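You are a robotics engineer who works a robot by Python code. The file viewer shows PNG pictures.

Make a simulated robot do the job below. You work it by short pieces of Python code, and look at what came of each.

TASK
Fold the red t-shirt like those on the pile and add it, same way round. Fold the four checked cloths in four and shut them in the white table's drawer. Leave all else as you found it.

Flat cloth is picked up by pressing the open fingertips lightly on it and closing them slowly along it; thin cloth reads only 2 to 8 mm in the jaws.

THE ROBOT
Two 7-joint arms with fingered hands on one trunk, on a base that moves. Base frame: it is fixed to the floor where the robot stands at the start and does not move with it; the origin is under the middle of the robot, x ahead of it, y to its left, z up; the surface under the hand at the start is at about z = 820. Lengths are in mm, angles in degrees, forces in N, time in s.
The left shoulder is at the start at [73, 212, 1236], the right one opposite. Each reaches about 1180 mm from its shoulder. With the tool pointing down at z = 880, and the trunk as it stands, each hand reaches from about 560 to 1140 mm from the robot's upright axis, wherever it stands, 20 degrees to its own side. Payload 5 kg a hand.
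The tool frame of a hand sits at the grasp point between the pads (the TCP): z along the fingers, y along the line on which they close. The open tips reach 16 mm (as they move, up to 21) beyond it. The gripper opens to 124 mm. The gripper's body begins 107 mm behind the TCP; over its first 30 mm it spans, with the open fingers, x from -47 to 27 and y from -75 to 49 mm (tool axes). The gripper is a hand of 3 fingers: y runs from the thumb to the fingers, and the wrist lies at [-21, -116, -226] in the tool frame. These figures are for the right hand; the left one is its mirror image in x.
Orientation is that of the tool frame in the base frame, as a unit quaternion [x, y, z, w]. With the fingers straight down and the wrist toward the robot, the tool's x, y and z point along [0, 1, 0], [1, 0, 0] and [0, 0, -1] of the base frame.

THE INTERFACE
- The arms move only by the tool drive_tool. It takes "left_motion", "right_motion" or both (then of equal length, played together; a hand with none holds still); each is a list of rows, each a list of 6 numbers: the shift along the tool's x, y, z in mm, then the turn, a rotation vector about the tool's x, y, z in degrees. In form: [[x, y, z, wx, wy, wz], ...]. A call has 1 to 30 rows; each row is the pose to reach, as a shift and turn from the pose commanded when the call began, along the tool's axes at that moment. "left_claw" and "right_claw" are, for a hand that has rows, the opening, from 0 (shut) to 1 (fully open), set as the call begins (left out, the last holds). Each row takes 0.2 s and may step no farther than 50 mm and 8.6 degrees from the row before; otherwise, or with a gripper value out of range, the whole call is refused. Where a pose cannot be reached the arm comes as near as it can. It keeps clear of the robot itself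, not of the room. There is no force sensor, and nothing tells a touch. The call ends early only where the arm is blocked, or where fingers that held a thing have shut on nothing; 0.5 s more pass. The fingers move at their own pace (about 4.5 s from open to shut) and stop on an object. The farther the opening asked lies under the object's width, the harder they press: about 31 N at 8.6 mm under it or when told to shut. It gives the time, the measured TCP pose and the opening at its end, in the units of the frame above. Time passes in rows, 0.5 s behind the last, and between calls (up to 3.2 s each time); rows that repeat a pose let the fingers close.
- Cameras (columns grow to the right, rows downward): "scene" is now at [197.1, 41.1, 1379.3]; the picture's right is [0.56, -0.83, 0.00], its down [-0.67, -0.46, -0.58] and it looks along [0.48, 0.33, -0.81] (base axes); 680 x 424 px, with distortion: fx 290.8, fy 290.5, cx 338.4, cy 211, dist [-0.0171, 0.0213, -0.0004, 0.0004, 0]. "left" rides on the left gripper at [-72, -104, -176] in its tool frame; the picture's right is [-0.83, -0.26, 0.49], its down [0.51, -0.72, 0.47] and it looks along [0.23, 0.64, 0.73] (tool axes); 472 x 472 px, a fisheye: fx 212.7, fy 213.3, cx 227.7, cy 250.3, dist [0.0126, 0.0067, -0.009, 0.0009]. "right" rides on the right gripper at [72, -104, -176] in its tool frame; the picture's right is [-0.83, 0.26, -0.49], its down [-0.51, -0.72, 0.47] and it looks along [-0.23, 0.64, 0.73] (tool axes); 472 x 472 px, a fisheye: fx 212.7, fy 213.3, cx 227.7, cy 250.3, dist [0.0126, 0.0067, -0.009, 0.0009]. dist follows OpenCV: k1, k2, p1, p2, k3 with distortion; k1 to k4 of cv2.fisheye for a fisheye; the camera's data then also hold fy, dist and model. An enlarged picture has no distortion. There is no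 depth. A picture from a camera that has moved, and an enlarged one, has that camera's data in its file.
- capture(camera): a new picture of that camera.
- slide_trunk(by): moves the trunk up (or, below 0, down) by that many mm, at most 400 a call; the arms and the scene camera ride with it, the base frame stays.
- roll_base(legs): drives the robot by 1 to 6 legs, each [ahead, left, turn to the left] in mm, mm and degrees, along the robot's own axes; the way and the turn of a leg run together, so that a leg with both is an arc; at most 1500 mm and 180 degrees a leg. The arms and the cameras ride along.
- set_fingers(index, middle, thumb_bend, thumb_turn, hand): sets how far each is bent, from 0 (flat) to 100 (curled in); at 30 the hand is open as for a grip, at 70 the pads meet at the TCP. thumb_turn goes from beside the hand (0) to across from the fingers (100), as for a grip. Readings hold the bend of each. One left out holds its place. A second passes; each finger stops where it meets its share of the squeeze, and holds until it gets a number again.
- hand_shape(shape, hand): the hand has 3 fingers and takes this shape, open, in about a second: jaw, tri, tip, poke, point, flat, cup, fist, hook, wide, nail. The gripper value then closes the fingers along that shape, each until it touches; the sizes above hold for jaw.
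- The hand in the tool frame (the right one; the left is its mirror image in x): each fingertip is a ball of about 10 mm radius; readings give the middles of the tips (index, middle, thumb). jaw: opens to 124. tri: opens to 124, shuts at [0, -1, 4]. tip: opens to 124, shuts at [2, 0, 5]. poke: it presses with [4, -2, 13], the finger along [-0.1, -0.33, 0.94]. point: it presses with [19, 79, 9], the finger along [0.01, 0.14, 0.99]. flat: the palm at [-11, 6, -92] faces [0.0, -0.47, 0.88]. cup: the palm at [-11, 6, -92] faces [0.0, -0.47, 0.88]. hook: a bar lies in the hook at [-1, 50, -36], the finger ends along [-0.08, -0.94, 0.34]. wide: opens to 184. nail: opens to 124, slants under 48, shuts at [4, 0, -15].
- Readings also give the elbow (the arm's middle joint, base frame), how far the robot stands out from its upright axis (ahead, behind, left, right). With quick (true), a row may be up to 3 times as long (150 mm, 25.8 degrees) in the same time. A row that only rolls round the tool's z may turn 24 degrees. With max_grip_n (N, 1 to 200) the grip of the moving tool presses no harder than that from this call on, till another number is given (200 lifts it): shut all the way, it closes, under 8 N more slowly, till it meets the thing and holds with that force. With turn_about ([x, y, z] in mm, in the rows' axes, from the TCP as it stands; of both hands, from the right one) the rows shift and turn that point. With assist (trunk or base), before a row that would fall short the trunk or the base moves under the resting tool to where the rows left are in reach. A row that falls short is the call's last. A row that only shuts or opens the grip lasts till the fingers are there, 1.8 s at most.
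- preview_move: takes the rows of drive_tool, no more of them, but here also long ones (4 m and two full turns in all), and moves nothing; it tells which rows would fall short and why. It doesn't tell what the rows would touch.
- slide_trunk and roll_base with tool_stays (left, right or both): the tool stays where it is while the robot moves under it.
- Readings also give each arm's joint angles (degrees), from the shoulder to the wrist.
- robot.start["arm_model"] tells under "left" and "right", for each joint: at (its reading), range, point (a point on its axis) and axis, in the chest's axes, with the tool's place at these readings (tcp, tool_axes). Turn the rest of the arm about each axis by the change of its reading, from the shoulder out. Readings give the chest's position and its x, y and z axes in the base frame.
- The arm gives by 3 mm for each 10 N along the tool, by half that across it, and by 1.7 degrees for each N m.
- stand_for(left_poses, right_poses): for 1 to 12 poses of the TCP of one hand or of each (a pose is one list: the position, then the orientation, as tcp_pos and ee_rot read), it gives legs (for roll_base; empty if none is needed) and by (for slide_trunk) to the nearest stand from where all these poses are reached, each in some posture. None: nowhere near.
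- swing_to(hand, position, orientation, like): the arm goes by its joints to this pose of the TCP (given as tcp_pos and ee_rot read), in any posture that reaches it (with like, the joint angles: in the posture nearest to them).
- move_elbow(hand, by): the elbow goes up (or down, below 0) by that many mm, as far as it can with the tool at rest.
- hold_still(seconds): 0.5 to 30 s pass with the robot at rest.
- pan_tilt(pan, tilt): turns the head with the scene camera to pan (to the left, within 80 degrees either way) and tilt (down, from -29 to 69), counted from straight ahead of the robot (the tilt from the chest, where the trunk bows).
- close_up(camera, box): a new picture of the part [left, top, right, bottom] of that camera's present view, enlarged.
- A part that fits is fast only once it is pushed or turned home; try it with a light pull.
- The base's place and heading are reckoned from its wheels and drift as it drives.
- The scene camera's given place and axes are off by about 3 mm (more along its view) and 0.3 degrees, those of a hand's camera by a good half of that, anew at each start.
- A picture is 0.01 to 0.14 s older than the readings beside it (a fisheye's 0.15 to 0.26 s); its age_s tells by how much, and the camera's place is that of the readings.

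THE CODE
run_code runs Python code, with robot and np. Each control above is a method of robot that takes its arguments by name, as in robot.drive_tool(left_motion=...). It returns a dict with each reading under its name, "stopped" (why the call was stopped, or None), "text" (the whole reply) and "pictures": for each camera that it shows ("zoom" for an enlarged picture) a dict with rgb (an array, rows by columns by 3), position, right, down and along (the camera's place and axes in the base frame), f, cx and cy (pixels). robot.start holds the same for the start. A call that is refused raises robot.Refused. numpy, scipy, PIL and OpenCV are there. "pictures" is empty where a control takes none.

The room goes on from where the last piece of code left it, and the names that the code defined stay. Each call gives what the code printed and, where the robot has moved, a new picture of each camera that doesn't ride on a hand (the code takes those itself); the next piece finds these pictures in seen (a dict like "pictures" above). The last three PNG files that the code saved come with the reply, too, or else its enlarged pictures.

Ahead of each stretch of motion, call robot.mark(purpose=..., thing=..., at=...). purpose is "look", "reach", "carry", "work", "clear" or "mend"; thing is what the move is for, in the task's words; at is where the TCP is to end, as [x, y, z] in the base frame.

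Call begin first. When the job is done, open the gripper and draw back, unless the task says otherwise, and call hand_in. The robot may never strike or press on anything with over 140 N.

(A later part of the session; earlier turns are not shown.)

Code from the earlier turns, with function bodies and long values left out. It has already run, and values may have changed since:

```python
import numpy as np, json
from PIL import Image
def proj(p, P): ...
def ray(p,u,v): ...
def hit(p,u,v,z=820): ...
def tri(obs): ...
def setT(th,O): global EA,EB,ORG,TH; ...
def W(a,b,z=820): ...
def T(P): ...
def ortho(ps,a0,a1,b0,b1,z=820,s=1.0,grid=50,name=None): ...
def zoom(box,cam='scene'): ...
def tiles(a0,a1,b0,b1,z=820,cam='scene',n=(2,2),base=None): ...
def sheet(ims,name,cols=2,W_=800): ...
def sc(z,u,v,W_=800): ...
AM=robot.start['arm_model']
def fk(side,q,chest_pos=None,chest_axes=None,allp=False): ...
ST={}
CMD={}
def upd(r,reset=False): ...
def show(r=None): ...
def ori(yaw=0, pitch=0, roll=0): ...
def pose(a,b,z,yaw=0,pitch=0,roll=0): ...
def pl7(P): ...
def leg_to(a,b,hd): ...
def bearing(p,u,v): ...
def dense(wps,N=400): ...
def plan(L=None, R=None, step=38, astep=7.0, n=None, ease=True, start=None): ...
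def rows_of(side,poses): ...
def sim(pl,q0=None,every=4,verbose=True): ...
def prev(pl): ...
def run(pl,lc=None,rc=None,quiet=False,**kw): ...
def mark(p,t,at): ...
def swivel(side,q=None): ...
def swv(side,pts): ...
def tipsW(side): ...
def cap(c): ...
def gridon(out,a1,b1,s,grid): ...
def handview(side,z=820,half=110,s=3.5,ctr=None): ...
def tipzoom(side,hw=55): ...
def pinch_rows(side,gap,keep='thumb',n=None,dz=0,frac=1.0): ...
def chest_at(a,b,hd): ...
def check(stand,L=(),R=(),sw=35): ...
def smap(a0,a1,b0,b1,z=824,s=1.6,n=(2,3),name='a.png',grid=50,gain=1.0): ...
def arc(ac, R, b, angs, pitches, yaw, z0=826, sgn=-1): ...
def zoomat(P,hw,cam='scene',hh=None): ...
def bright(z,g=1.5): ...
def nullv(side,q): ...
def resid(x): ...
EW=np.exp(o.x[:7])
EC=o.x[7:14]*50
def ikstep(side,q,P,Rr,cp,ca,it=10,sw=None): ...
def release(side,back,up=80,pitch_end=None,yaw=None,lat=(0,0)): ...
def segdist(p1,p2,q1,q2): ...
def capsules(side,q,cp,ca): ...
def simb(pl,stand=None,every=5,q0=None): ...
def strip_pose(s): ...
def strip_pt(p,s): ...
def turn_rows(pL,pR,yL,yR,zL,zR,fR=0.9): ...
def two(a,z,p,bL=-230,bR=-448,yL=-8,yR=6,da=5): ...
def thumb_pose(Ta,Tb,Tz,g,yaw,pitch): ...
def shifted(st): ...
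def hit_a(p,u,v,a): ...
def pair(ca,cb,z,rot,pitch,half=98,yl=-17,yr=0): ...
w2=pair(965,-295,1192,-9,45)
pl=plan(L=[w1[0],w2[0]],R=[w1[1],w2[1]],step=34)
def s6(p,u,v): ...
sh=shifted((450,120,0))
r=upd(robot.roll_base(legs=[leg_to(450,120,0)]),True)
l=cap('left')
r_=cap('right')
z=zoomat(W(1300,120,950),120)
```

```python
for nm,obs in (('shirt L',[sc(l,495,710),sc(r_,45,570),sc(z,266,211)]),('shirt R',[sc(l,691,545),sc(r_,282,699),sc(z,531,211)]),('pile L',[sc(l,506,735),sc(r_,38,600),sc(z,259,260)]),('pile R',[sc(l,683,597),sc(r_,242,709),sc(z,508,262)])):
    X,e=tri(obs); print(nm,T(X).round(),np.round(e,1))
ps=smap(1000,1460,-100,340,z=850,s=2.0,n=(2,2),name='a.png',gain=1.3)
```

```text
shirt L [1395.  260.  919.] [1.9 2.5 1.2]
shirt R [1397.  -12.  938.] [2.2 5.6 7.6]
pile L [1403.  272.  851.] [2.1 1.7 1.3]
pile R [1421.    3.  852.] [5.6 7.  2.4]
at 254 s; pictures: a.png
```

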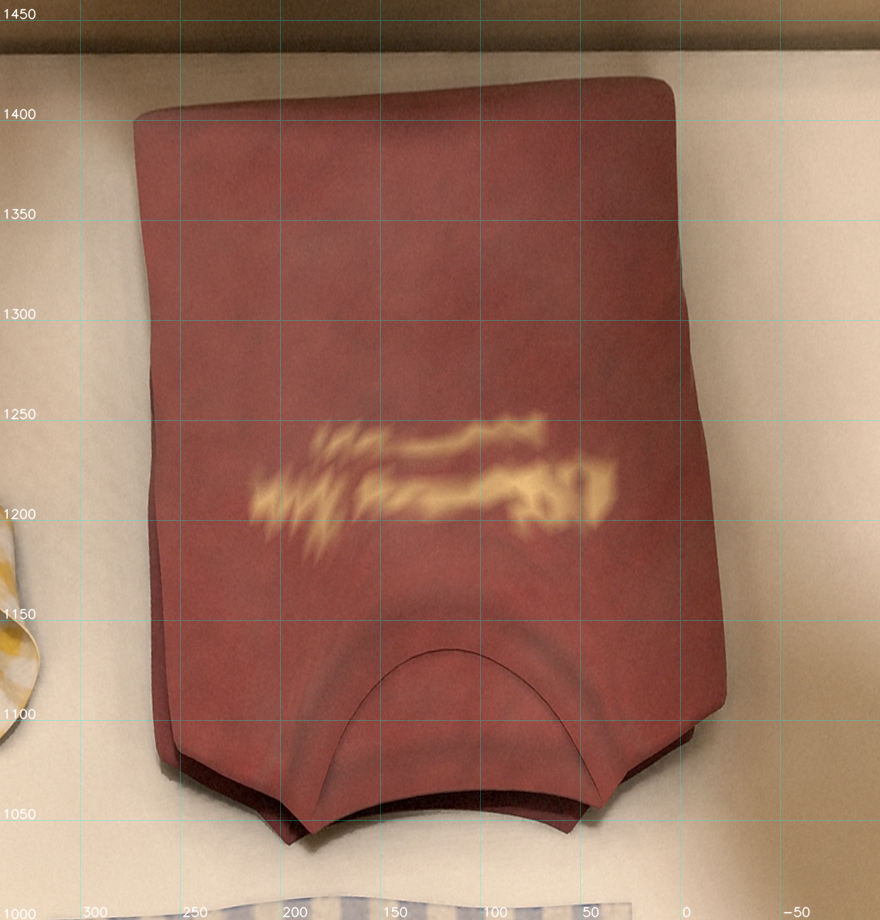

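```python
ws=[pair(1358,134,1140,5,45),pair(1325,133,1098,5,45),pair(1250,129,1022,4.5,46),pair(1178,125,945,4,48),pair(1133,122,895,4,50)]
pl=plan(L=[w[0] for w in ws],R=[w[1] for w in ws],step=28)
print(len(pl['left'])); simb(pl,every=6); 
mark('carry','red t-shirt',ws[-1][1])
r=run(pl)
l=cap('left'); r_=cap('right')
sheet([l,r_],'b.png',cols=2,W_=800)
ps=smap(1000,1460,-100,340,z=868,s=2.0,n=(2,2),name='a.png',gain=1.3)
```

```text
22
0  l tcp[1344  223 1184] elb[ 777  501 1056] q[ 50  23 -28  97  11 -44  27] e0 r tcp[1359   28 1184] elb[ 790 -214 1047] q[ 50  17 -29  95  -4 -50  34] e0 d 74
6  l tcp[1328  231 1110] elb[ 738  502 1021] q[ 43  23 -28  97   5 -39  30] e0 r tcp[1345   36 1110] elb[ 755 -213 1014] q[ 44  16 -29  94  -9 -44  37] e0 d 74
12  l tcp[1220  226  999] elb[616 513 958] q[ 25  25 -26 106  -9 -32  37] e0 r tcp[1235   30  999] elb[ 631 -232  947] q[ 27  19 -29 105 -24 -39  46] e0 d 74
18  l tcp[1144  221  915] elb[510 482 921] q[ 11  20 -22 108 -22 -20  41] e0 r tcp[1158   26  915] elb[ 530 -227  917] q[ 14  18 -27 106 -42 -31  59] e0 d 75
21  l tcp[1126  220  895] elb[481 461 912] q[  7  17 -19 107 -24 -16  39] e0 r tcp[1140   24  895] elb[ 506 -224  913] q[ 11  18 -26 106 -49 -28  64] e0 d 75
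arms apart 74 max ik err 0.0 b range -302 584
left tcp [1126.2  219.7  895.2] err [ 0.1 -0.1  0.2] rot err [ 0.3 -0.1  0.2] gap 0.0 elb [501. 506. 928.] q [9.5, 23.4, -25.1, 107.7, -35.8, -19.9, 56.8]
    tips [[-6.1, 7.7, 4.6], [12.1, 6.7, 5.8], [1.5, -16.3, 4.1]] bend [70.0, 70.0, 68.0, 100.0]
right tcp [1139.8   25.7  895.2] err [-0.   1.5  0.2] rot err [ 0.4 -0.1  0.1] gap 0.0 elb [ 479. -154.  897.] q [6.9, 8.5, -17.5, 106.3, -38.6, -21.6, 45.2]
    tips [[9.4, 6.6, 5.6], [-16.7, 7.4, 5.4], [1.0, -15.7, 6.0]] bend [67.0, 70.0, 70.0, 100.0]
t 260.0 base [451. 117.] -0.5 out [720.0, 260.0, 480.0, 350.0] chest [ 441.  118. 1375.] trunk [-556.0, 7.0] head [4.9, 55.9]
at 260 s; pictures: scene, b.png, a.png
```

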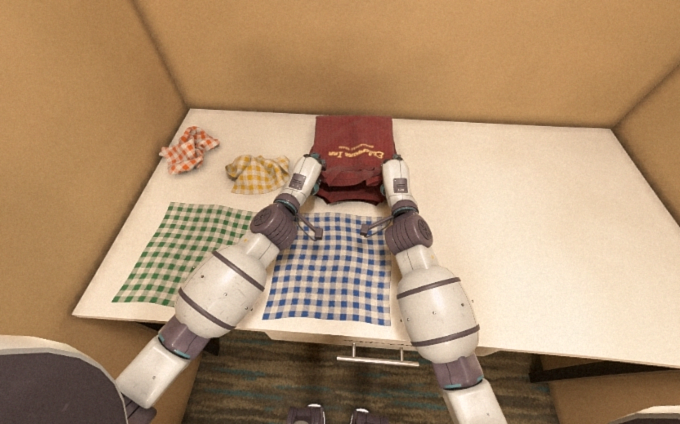

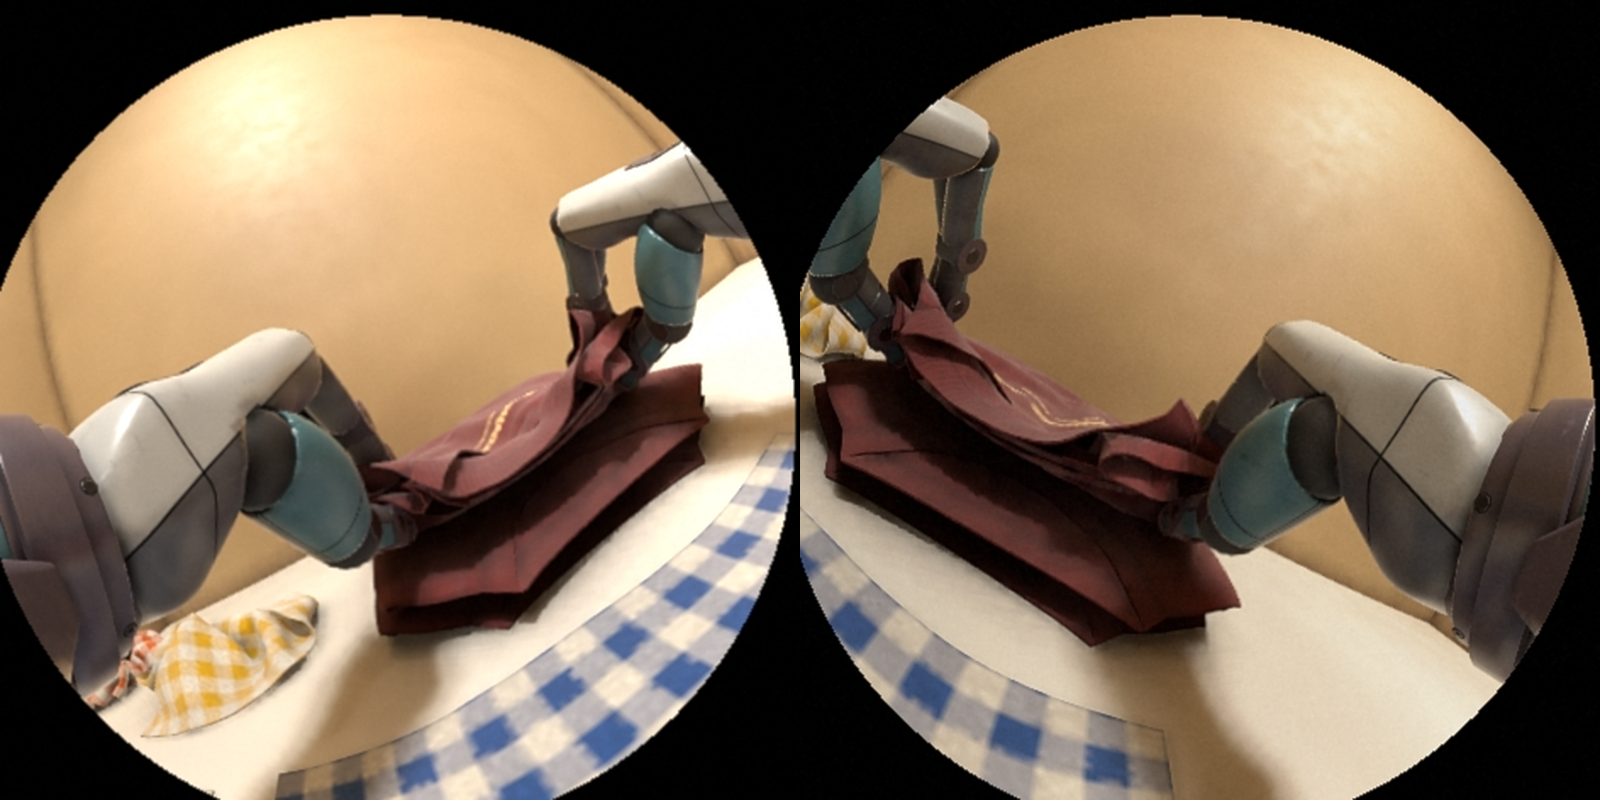

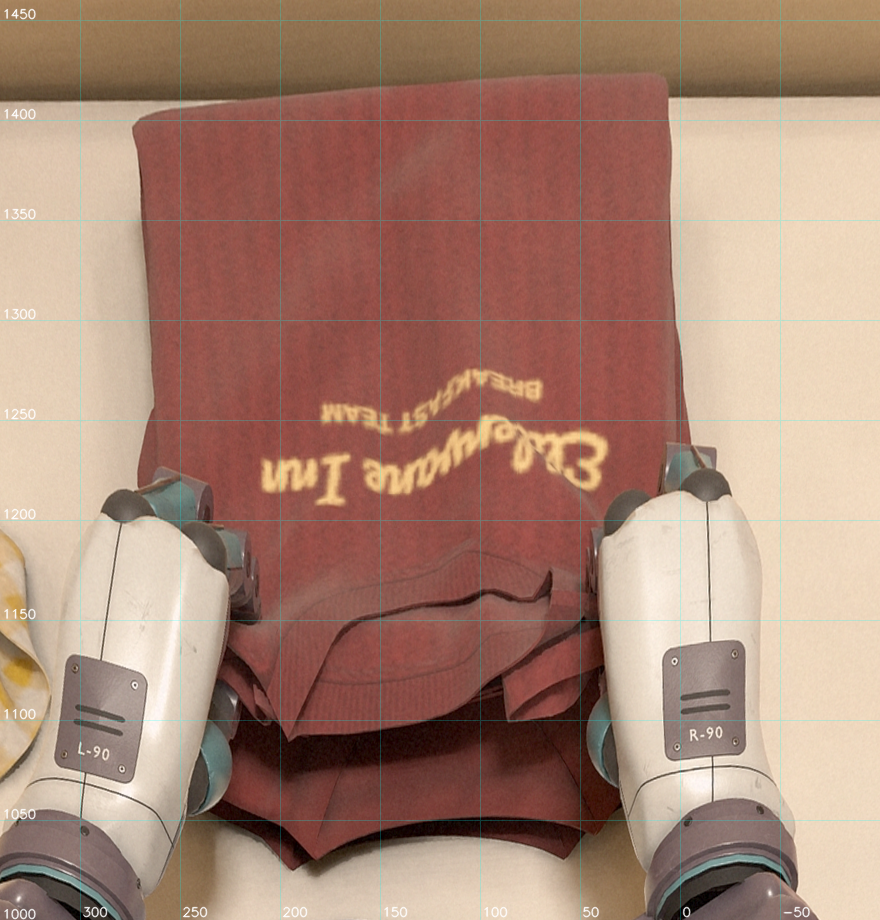

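```python
def rel2(side,back,up,lat):
    p,Rr=CMD[side]; h=-Rr.apply([0,0,1.]); h[2]=0; h/=np.linalg.norm(h)
    prof=[(0.0,0),(0.02,0),(0.04,1),(0.07,2),(0.12,3),(0.2,5),(0.3,8),(0.42,13),(0.55,22),(0.68,0.4*up),(0.8,0.62*up),(0.9,0.82*up),(0.97,0.95*up),(1,up)]
    return [(p+h*back*f+np.array([0,0,u])+lat*EB*max(0,f-0.4)**2/0.36,Rr) for f,u in prof]
pl={'left':rel2('left',115,95,50),'right':rel2('right',115,95,-50)}
simb(pl,every=13)
mark('clear','red t-shirt',pl['right'][-1])
r=run(pl,lc=0.3,rc=0.3)
l=cap('left'); r_=cap('right')
sheet([l,r_],'b.png',cols=2,W_=800)
ps=smap(1000,1460,-100,340,z=868,s=2.0,n=(2,2),name='a.png',gain=1.3)
```

```text
0  l tcp[1126  220  895] elb[481 462 911] q[  7  17 -19 108 -24 -16  39] e0 r tcp[1140   24  895] elb[ 507 -225  913] q[ 11  18 -27 106 -49 -29  64] e0 d 75
13  l tcp[1014  296  990] elb[382 548 952] q[ -7  28 -10 130 -10 -23  33] e0 r tcp[1025  -34  990] elb[ 412 -294  939] q[ -2  26 -20 130 -35 -35  52] e0 d 207
arms apart 75 max ik err 0.0 b range -364 618
left tcp [1013.3  295.5  990.2] err [-0.8 -0.1  0.2] rot err [-0.1  0.   0.2] gap 39.1 elb [414. 620. 993.] q [-3.7, 38.6, -17.9, 129.7, -29.4, -27.1, 59.2]
    tips [[-9.0, 28.0, 4.9], [16.4, 28.0, 5.3], [-0.4, -30.2, 2.6]] bend [58.0, 58.0, 57.0, 100.0]
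right tcp [1024.7  -32.8  990.4] err [-0.4  1.   0.4] rot err [-0.2 -0.1  0.2] gap 39.5 elb [ 396. -258.  926.] q [-3.8, 21.3, -16.4, 129.6, -30.6, -32.4, 44.2]
    tips [[7.8, 29.0, 5.7], [-16.5, 27.5, 5.0], [-0.2, -30.2, 3.5]] bend [58.0, 58.0, 57.0, 100.0]
t 264.4 base [451. 117.] -0.5 out [620.0, 260.0, 590.0, 460.0] chest [ 440.  118. 1376.] trunk [-556.0, 7.0] head [4.9, 55.9]
at 264 s; pictures: scene, b.png, a.png
```

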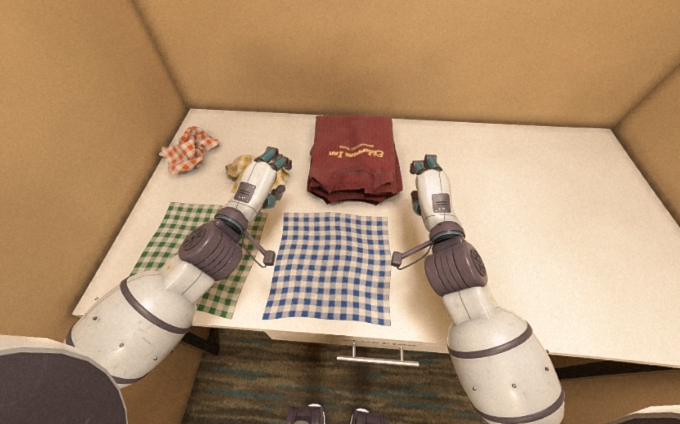

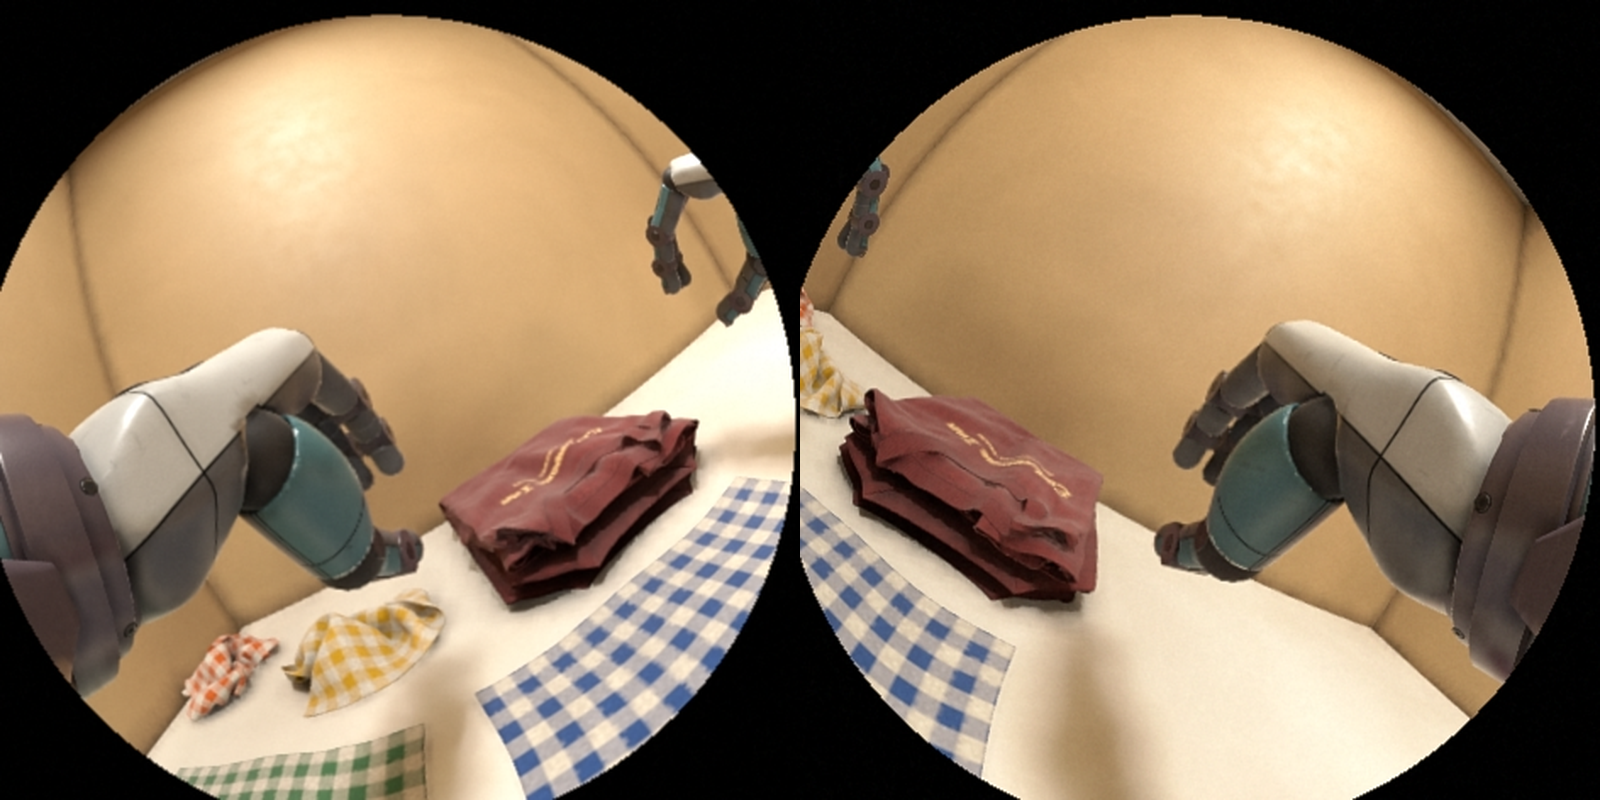

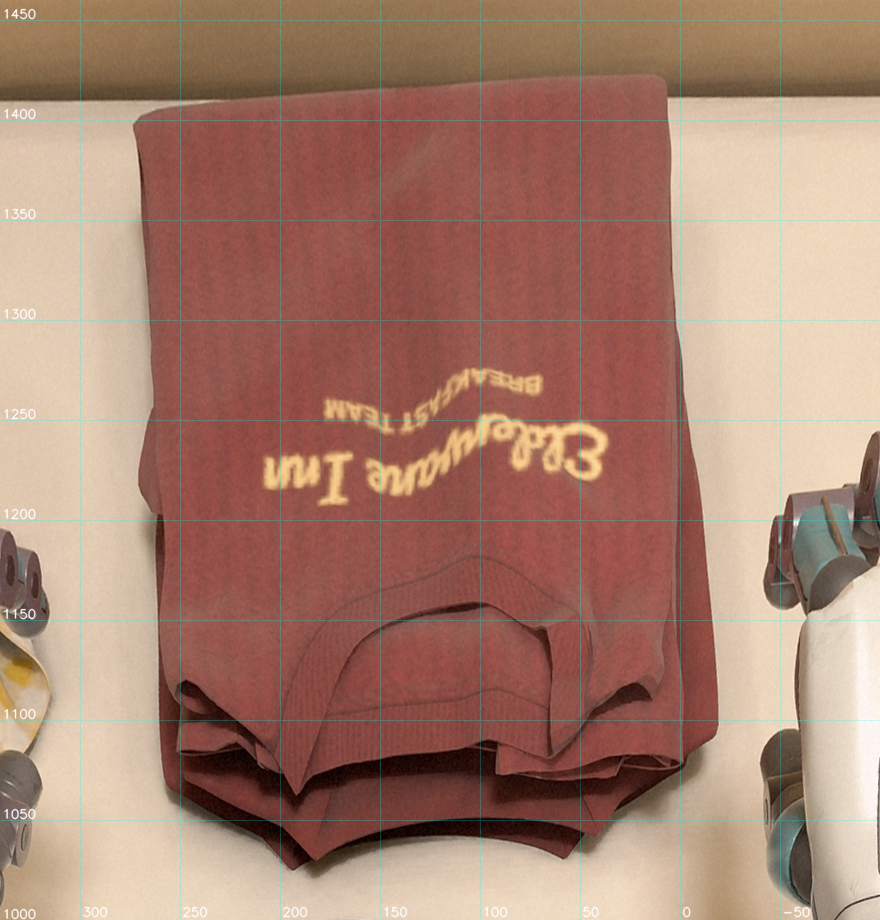

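```python
zo=zoomat(W(1265,690,840),52); zy=zoomat(W(1180,440,840),52)
lo=zoomat(W(1265,690,840),42,'left'); ly=zoomat(W(1180,440,840),58,'left')
sheet([zo,zy],'a.png',cols=2,W_=900); sheet([lo,ly],'b.png',cols=2,W_=900)
print(AM['right']['range'],AM['left']['range'],EC,EW)
```

```text
[[-66.0, 170.0], [-23.0, 147.0], [-147.0, 147.0], [2.0, 144.0], [-164.0, 164.0], [-115.0, 115.0], [-172.0, 172.0]] [[-66.0, 170.0], [-23.0, 147.0], [-147.0, 147.0], [2.0, 144.0], [-164.0, 164.0], [-115.0, 115.0], [-172.0, 172.0]] [  57.56110571   30.89844574  -30.17836232   -1.92224858 -143.05317946
  159.68401511  -77.87604775] [3.00063392 4.80722254 2.11179633 1.04054347 0.22235759 0.32183861
 0.44084978]
at 264 s; pictures: a.png, b.png
```

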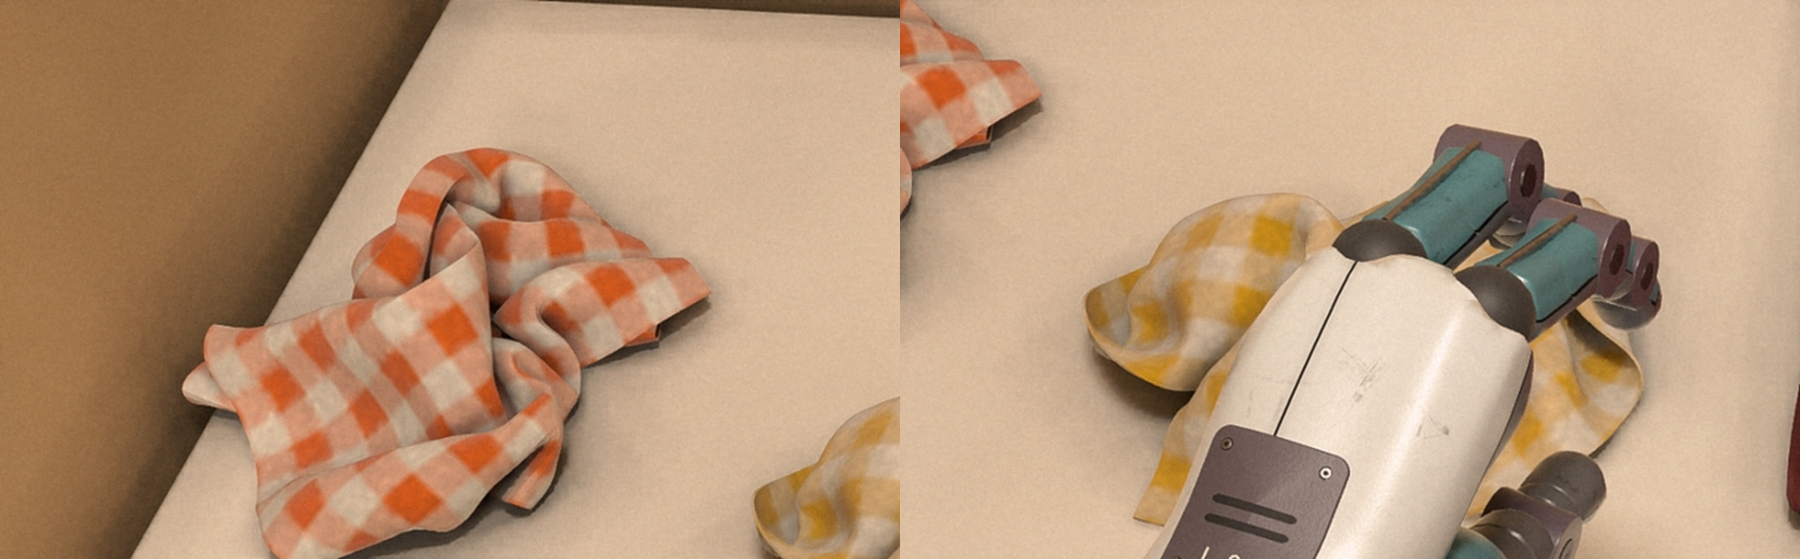

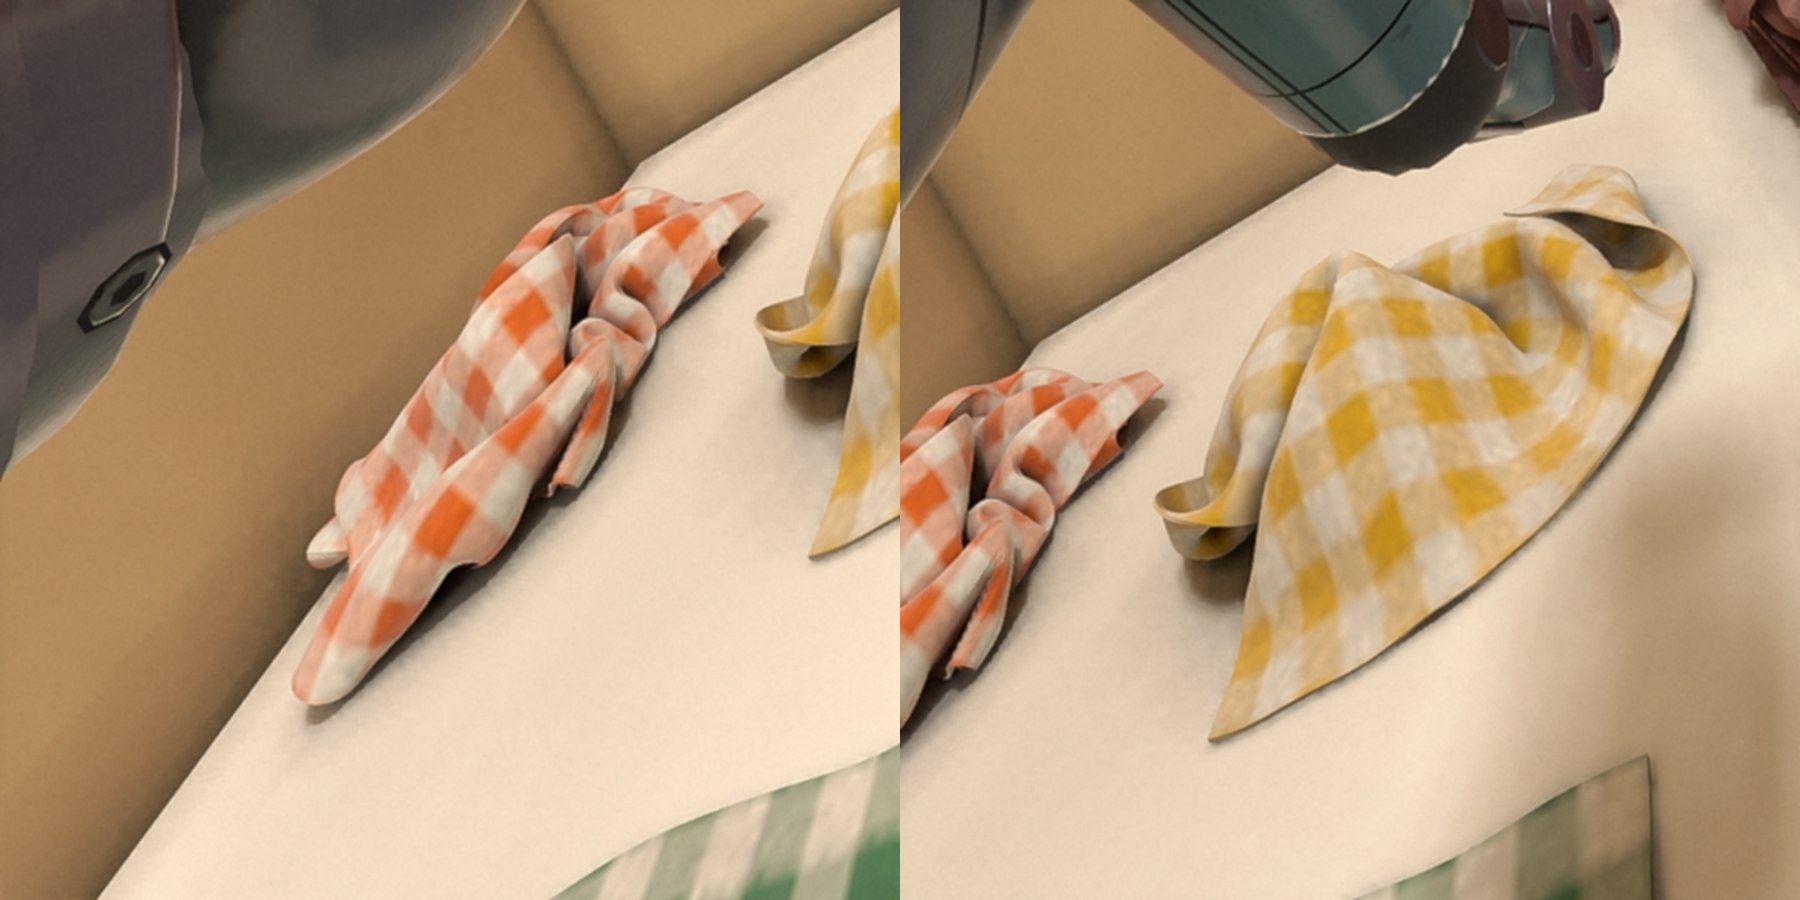

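```python
H,Wd=z['rgb'].shape[:2]; print(H,Wd,ly['rgb'].shape,zo['rgb'].shape)
k=Wd/800
crop=Image.fromarray(bright(z,1.1)).crop((0,int(340*k),int(220*k),H)).resize((1100,int((H-int(340*k))*1100/int(220*k))),Image.LANCZOS); crop.save('a.png')
ry=zoomat(W(1180,440,840),45,'right')
sheet([ry],'b.png',cols=1,W_=900)
def s9(p,u,v): return sc(p,u,v,900)
X,e=tri([s9(zy,235,519),s9(ly,310,740)]); print('C1',T(X).round(),np.round(e,1))
for nm,o in (('or tip right',[s9(zo,710,293),s9(lo,764,204)]),('or right low',[s9(zo,658,343),s9(lo,725,270)]),('or near small',[s9(zo,530,509),s9(lo,577,487)]),('or near small2',[s9(zo,503,502),s9(lo,553,483)]),('or peak',[s9(zo,478,243),s9(lo,572,237)])):
    X,e=tri(o); print(nm,T(X).round(),np.round(e,1))
```

```text
423 680 (472, 472, 3) (423, 680, 3)
C1 [1082.  498.  819.] [2.3 2.3]
or tip right [1281.  592.  830.] [2.7 2.7]
or right low [1261.  609.  822.] [2.9 2.9]
or near small [1171.  631.  821.] [2.4 2.4]
or near small2 [1169.  637.  827.] [3.3 3.3]
or peak [1260.  662.  871.] [3.1 3.1]
at 264 s; pictures: a.png, b.png
```

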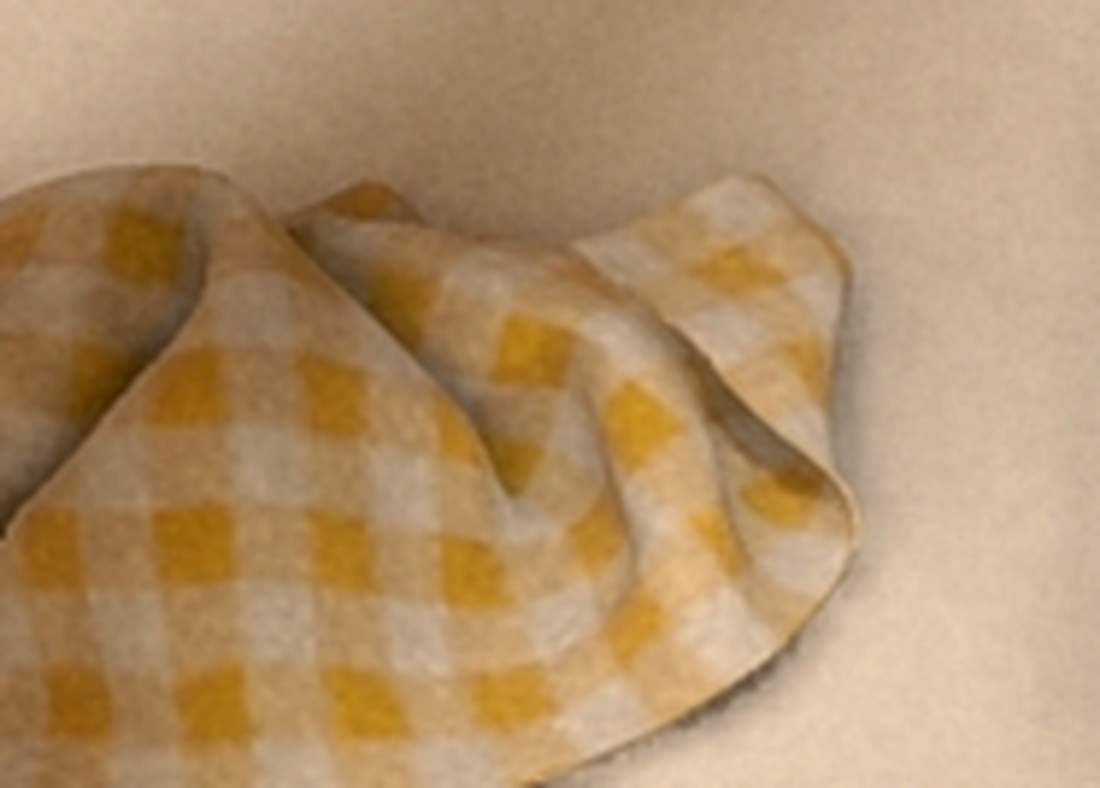

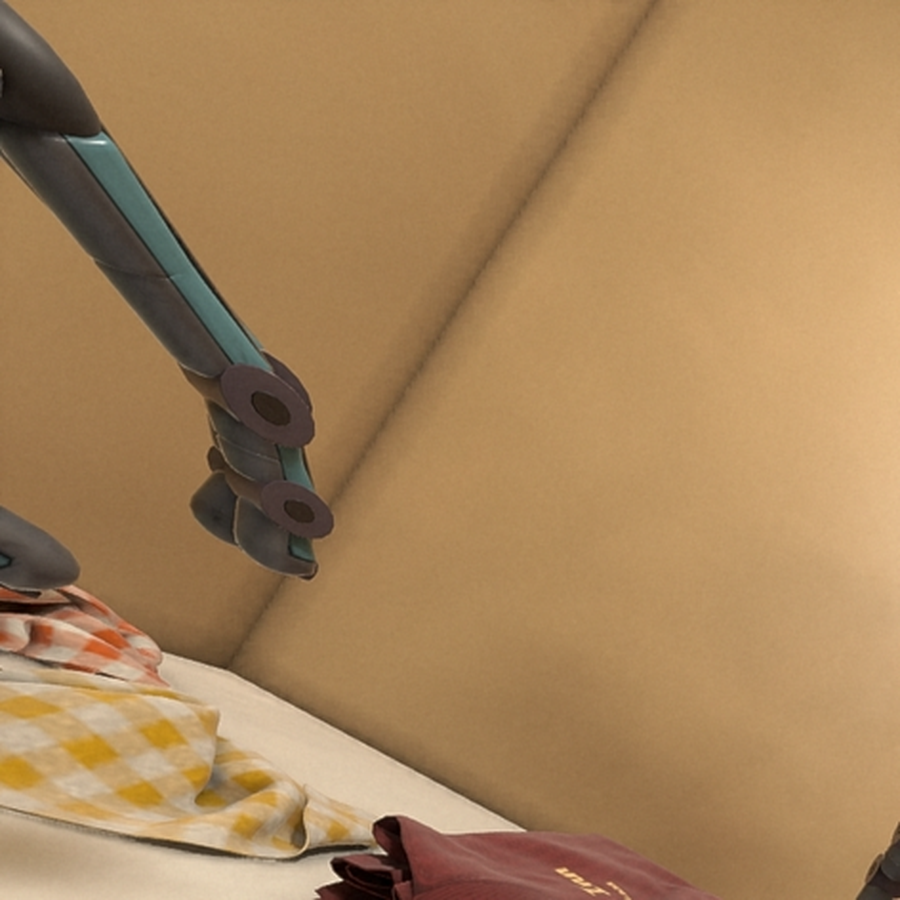

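```python
def cz(u,v): return sc(z,u/5,340+v/5,800)
for nm,o in (('C2 tip',[cz(577,243),s9(ly,605,213)]),('curl',[cz(856,520),s9(ly,791,262),s9(ry,306,815)]),('flap far',[cz(750,178),s9(ly,672,168)]),('flap far r',[cz(848,268),s9(ly,725,178)]),('peak',[cz(205,172),s9(ly,445,253)]),('dimple',[cz(515,495),s9(ly,625,352),s9(ry,196,803)])):
    X,e=tri(o); print(nm,T(X).round(),np.round(e,1))
im=gridon(ortho([cap('left'),ly],1040,1320,280,600,z=826,s=2.8,grid=0),1320,600,2.8,20)
im2=gridon(ortho([z],1040,1320,280,600,z=830,s=2.8,grid=0),1320,600,2.8,20)
sheet([im,im2],'a.png',W_=896)
```

```text
C2 tip [1199.  385.  852.] [1.3 1.3]
curl [1135.  319.  853.] [ 2.2 16.4 18.1]
flap far [1230.  360.  840.] [0.9 0.9]
flap far r [1216.  339.  832.] [0.1 0.1]
peak [1192.  448.  873.] [4.5 4.5]
dimple [1159.  392.  828.] [4.4 3.8 7.2]
at 264 s; pictures: a.png
```

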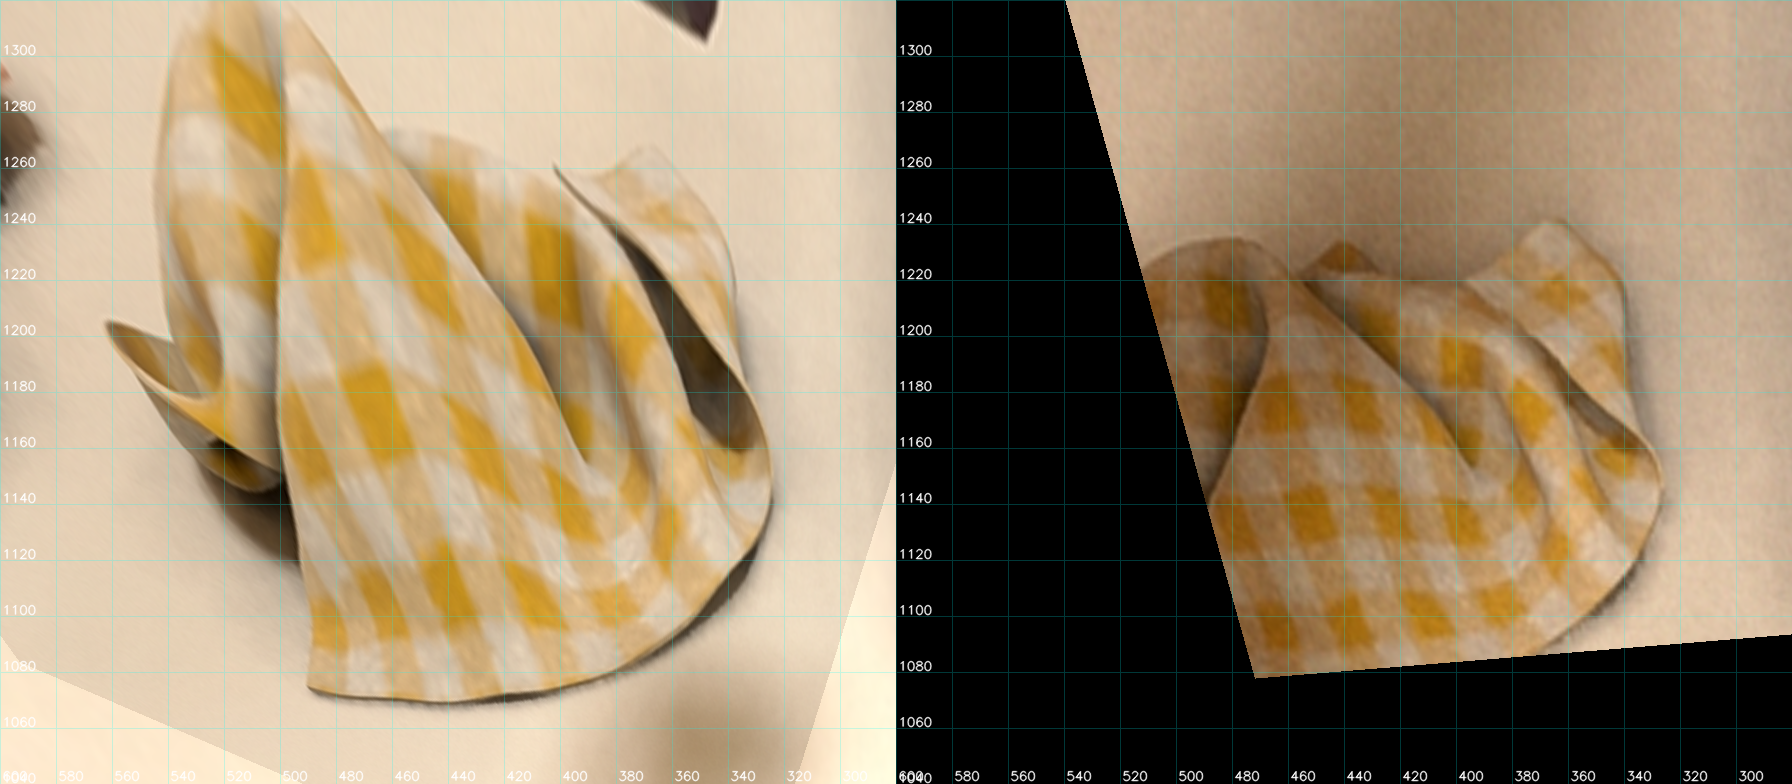

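```python
for st in [(451,117,-0.5),(400,117,10),(350,117,10),(300,150,5),(400,117,20)]:
    check(st,L=[pose(1116,462,838,-10,3),pose(1116,462,838,10,3),pose(1270,610,840,20,3)])
print(ST['chest axes'])
```

```text
(451, 117, -0.5) left tcp [1116.  462.  838.] elb [ 582.  667. 1054.] wr [ 994.  505. 1057.] q [ 24.  47. -25. 100.  37. -55.  18.] e 0.0
   (451, 117, -0.5) left tcp [1116.  462.  838.] elb [573. 608. 998.] wr [ 987.  461. 1057.] q [ 20.  37. -17. 103.  17. -68.  35.] e 0.0
   (451, 117, -0.5) left tcp [1270.  610.  840.] elb [ 700.  581. 1042.] wr [1143.  586. 1059.] q [ 40.  33. -16.  70.  20. -59.  26.] e 0.0
   (400, 117, 10) left tcp [1116.  462.  838.] elb [ 564.  608. 1034.] wr [ 994.  505. 1057.] q [ 40.  33. -35.  86.  38. -57.   8.] e 0.0
   (400, 117, 10) left tcp [1116.  462.  838.] elb [ 561.  570. 1004.] wr [ 987.  461. 1057.] q [ 37.  27. -31.  89.  18. -65.  30.] e 0.0
   (400, 117, 10) left tcp [1270.  610.  840.] elb [ 705.  524. 1091.] wr [1143.  587. 1059.] q [ 57.  18. -24.  47.  18. -51.  18.] e 0.0
   (350, 117, 10) left tcp [1116.  462.  838.] elb [ 558.  581. 1041.] wr [ 994.  505. 1057.] q [ 45.  28. -35.  77.  39. -56.   4.] e 0.0
   (350, 117, 10) left tcp [1116.  462.  838.] elb [ 554.  547. 1016.] wr [ 987.  461. 1057.] q [ 42.  24. -32.  80.  18. -63.  27.] e 0.0
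   (350, 117, 10) left tcp [1270.  610.  840.] elb [ 727.  477. 1167.] wr [1143.  587. 1059.] q [ 69.  10. -20.  21.  16. -41.  11.] e 0.0
   (300, 150, 5) left tcp [1116.  462.  838.] elb [ 559.  588. 1047.] wr [ 994.  505. 1057.] q [ 46.  27. -33.  72.  37. -55.   5.] e 0.0
   (300, 150, 5) left tcp [1116.  462.  838.] elb [ 555.  555. 1023.] wr [ 987.  461. 1057.] q [ 44.  22. -29.  75.  16. -62.  28.] e 0.0
   (300, 150, 5) left tcp [1270.  610.  840.] elb [ 736.  469. 1236.] wr [1129.  580. 1063.] q [ 78.   9. -17.   2.  12. -31.  11.] e 15.2
   (400, 117, 20) left tcp [1116.  462.  838.] elb [ 557.  575. 1033.] wr [ 994.  505. 1057.] q [ 46.  23. -42.  79.  38. -57.   2.] e 0.0
   (400, 117, 20) left tcp [1116.  462.  838.] elb [ 554.  541. 1008.] wr [ 987.  461. 1057.] q [ 43.  19. -38.  83.  18. -64.  26.] e 0.0
   (400, 117, 20) left tcp [1270.  610.  840.] elb [ 719.  485. 1139.] wr [1143.  587. 1059.] q [ 66.   4. -26.  30.  16. -44.  12.] e 0.0
[[0.9241, 0.3513, -0.1501], [-0.3554, 0.9347, 0.0], [0.1404, 0.0533, 0.9887]]
at 264 s; pictures: none, as the robot has not moved
```

```python
def simp(pl,stand=None,every=4,q0=None):
    # plain least-norm following (no posture preference), to bracket the elbow's path
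    cp,ca=chest_at(*stand) if stand else (ST['chest position'],ST['chest axes']); out={}
    for k in pl:
        q=(q0 or {}).get(k,ST[k+'_joint angles']); E=[]
        for P,Rr in pl[k]:
            for _ in range(3): q,e,pts=ikstep(k,q,P,Rr,cp,ca,it=3)
            E.append(T(pts[3]))
        E=np.array(E); print(k,'plain: elbow end',E[-1].round(),'b range',E[:,1].min().round(),E[:,1].max().round(),'z min',E[:,2].min().round(),'q',q.round(),'e',round(e,1)); out[k]=q
    return out
for yw in (0,10,20):
    pl=plan(L=[pose(1090,420,950,yw,15),pose(1118,465,880,yw,3),pose(1118,465,838,yw,3)])
    simp(pl); simb(pl,every=100)
r=robot.preview_move(left_motion=rows_of('left',pl['left'])); print(r['text']); print([k for k in r])
```

```text
left plain: elbow end [ 599.  690. 1088.] b range 634.0 711.0 z min 1003.0 q [ 29.  51. -36. 102.  29. -56.  39.] e 0.0
0  l tcp[1019  304  990] elb[392 558 956] q[ -6  29 -10 130  -8 -26  33] e0 d 212
14  l tcp[1118  465  838] elb[ 576  639 1024] q[ 22  42 -20 102  27 -61  27] e0 d 283
arms apart 212 max ik err 0.0 b range -328 709
left plain: elbow end [ 589.  655. 1045.] b range 628.0 674.0 z min 999.0 q [ 25.  45. -28. 103.  20. -64.  44.] e 0.0
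0  l tcp[1018  303  990] elb[390 554 954] q[ -6  29 -10 130  -9 -26  34] e0 d 209
16  l tcp[1118  465  838] elb[574 608 998] q[ 20  37 -17 103  18 -67  34] e0 d 283
arms apart 209 max ik err 0.0 b range -328 678
left plain: elbow end [ 585.  610. 1003.] b range 610.0 642.0 z min 996.0 q [ 22.  37. -21. 103.  11. -72.  47.] e 0.0
0  l tcp[1018  302  990] elb[388 551 953] q[ -6  28 -10 130 -10 -26  34] e0 d 207
17  l tcp[1118  465  838] elb[577 577 978] q[ 20  32 -15 103   9 -73  41] e0 d 283
arms apart 207 max ik err 0.0 b range -328 647
every row is in reach
left fingertips at the last pose, as now bent (base frame): [[904.0, 847.0, 834.0], [888.0, 865.0, 834.0], [854.0, 815.0, 833.0]]
['stopped', 'text', 'every row is in reach', 'left fingertips at the last pose, as now bent (base frame)', 'pictures']
at 264 s; pictures: scene
```

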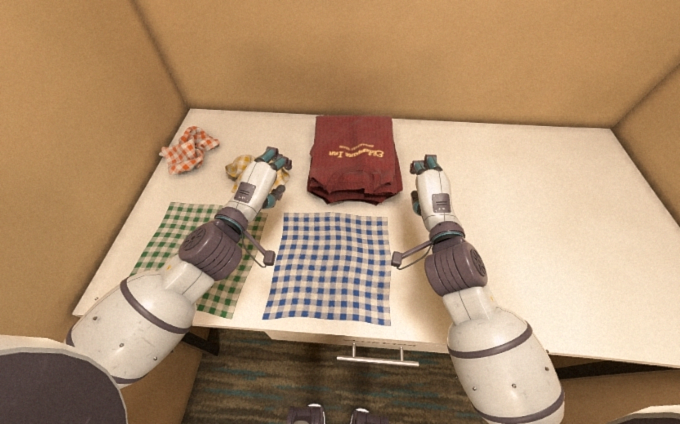

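```python
pre=pose(1120,470,895,-8,3)
mark('reach','yellow checked cloth',pre)
r=upd(robot.roll_base(legs=[leg_to(365,105,11)]),True); show(r)
pl=plan(L=[pose(1060,455,955,-9,18),pre])
simp(pl); simb(pl,every=100)
```

```text
left tcp [881.5 392.5 990.4] err [0. 0. 0.] rot err [0. 0. 0.] gap 39.1 elb [228. 589. 993.] q [-3.6, 38.6, -18.0, 129.7, -29.4, -27.1, 59.1]
    tips [[-9.0, 28.0, 4.9], [16.4, 28.0, 5.3], [-0.4, -30.2, 2.6]] bend [58.0, 58.0, 57.0, 100.0]
right tcp [957.1  73.4 989.8] err [0. 0. 0.] rot err [0. 0. 0.] gap 39.5 elb [ 386. -274.  927.] q [-3.8, 21.4, -16.5, 129.7, -30.4, -32.7, 44.1]
    tips [[9.1, 28.2, 4.7], [-16.5, 27.5, 5.0], [-0.2, -30.2, 3.5]] bend [58.0, 58.0, 57.0, 100.0]
t 266.2 base [363. 104.] 11.2 out [620.0, 260.0, 590.0, 460.0] chest [ 355.  104. 1376.] trunk [-556.0, 8.0] head [4.9, 55.9]
left plain: elbow end [ 580.  657. 1143.] b range 611.0 706.0 z min 1004.0 q [ 60.  40. -60.  83.  48. -50.  20.] e 0.0
0  l tcp[895 398 990] elb[231 533 957] q[ -4  30 -11 129  -7 -26  32] e0 d 209
10  l tcp[1120  470  895] elb[ 565  588 1053] q[ 46  30 -34  83  39 -62   6] e0 d 283
arms apart 209 max ik err 0.0 b range -344 712
at 266 s; pictures: scene
```

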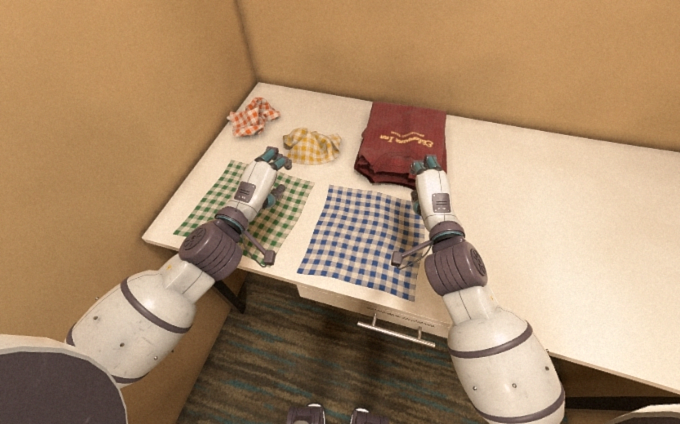

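```python
zo2=zoomat(W(1250,680,840),50); zy2=zoomat(W(1160,440,835),52)
ly2=zoomat(W(1160,440,835),55,'left'); lo2=zoomat(W(1250,680,840),42,'left')
sheet([zo2,zy2,lo2,ly2],'a.png',cols=2,W_=900)
ps=smap(1020,1420,260,820,z=822,s=2.4,n=(2,2),name='b.png',grid=20)
for yw in (0,5):
    pre=pose(1120,468,895,yw,3)
    pl=plan(L=[pose(1020,420,970,yw+4,28),pre])
    simp(pl); simb(pl,every=100)
```

```text
left plain: elbow end [ 570.  622. 1090.] b range 603.0 645.0 z min 997.0 q [ 51.  35. -46.  84.  36. -59.  25.] e 0.0
0  l tcp[894 394 990] elb[231 527 954] q[ -4  29 -12 129 -10 -27  34] e0 d 202
10  l tcp[1120  468  895] elb[ 564  575 1042] q[ 45  28 -32  85  31 -64  16] e0 d 277
arms apart 199 max ik err 0.0 b range -344 664
left plain: elbow end [ 568.  602. 1068.] b range 600.0 622.0 z min 996.0 q [ 48.  32. -41.  85.  30. -63.  28.] e 0.0
0  l tcp[894 394 990] elb[231 525 953] q[ -4  29 -12 129 -11 -27  35] e0 d 201
10  l tcp[1120  468  895] elb[ 564  566 1035] q[ 44  27 -31  85  26 -66  21] e0 d 269
arms apart 193 max ik err 0.0 b range -344 647
at 266 s; pictures: a.png, b.png
```

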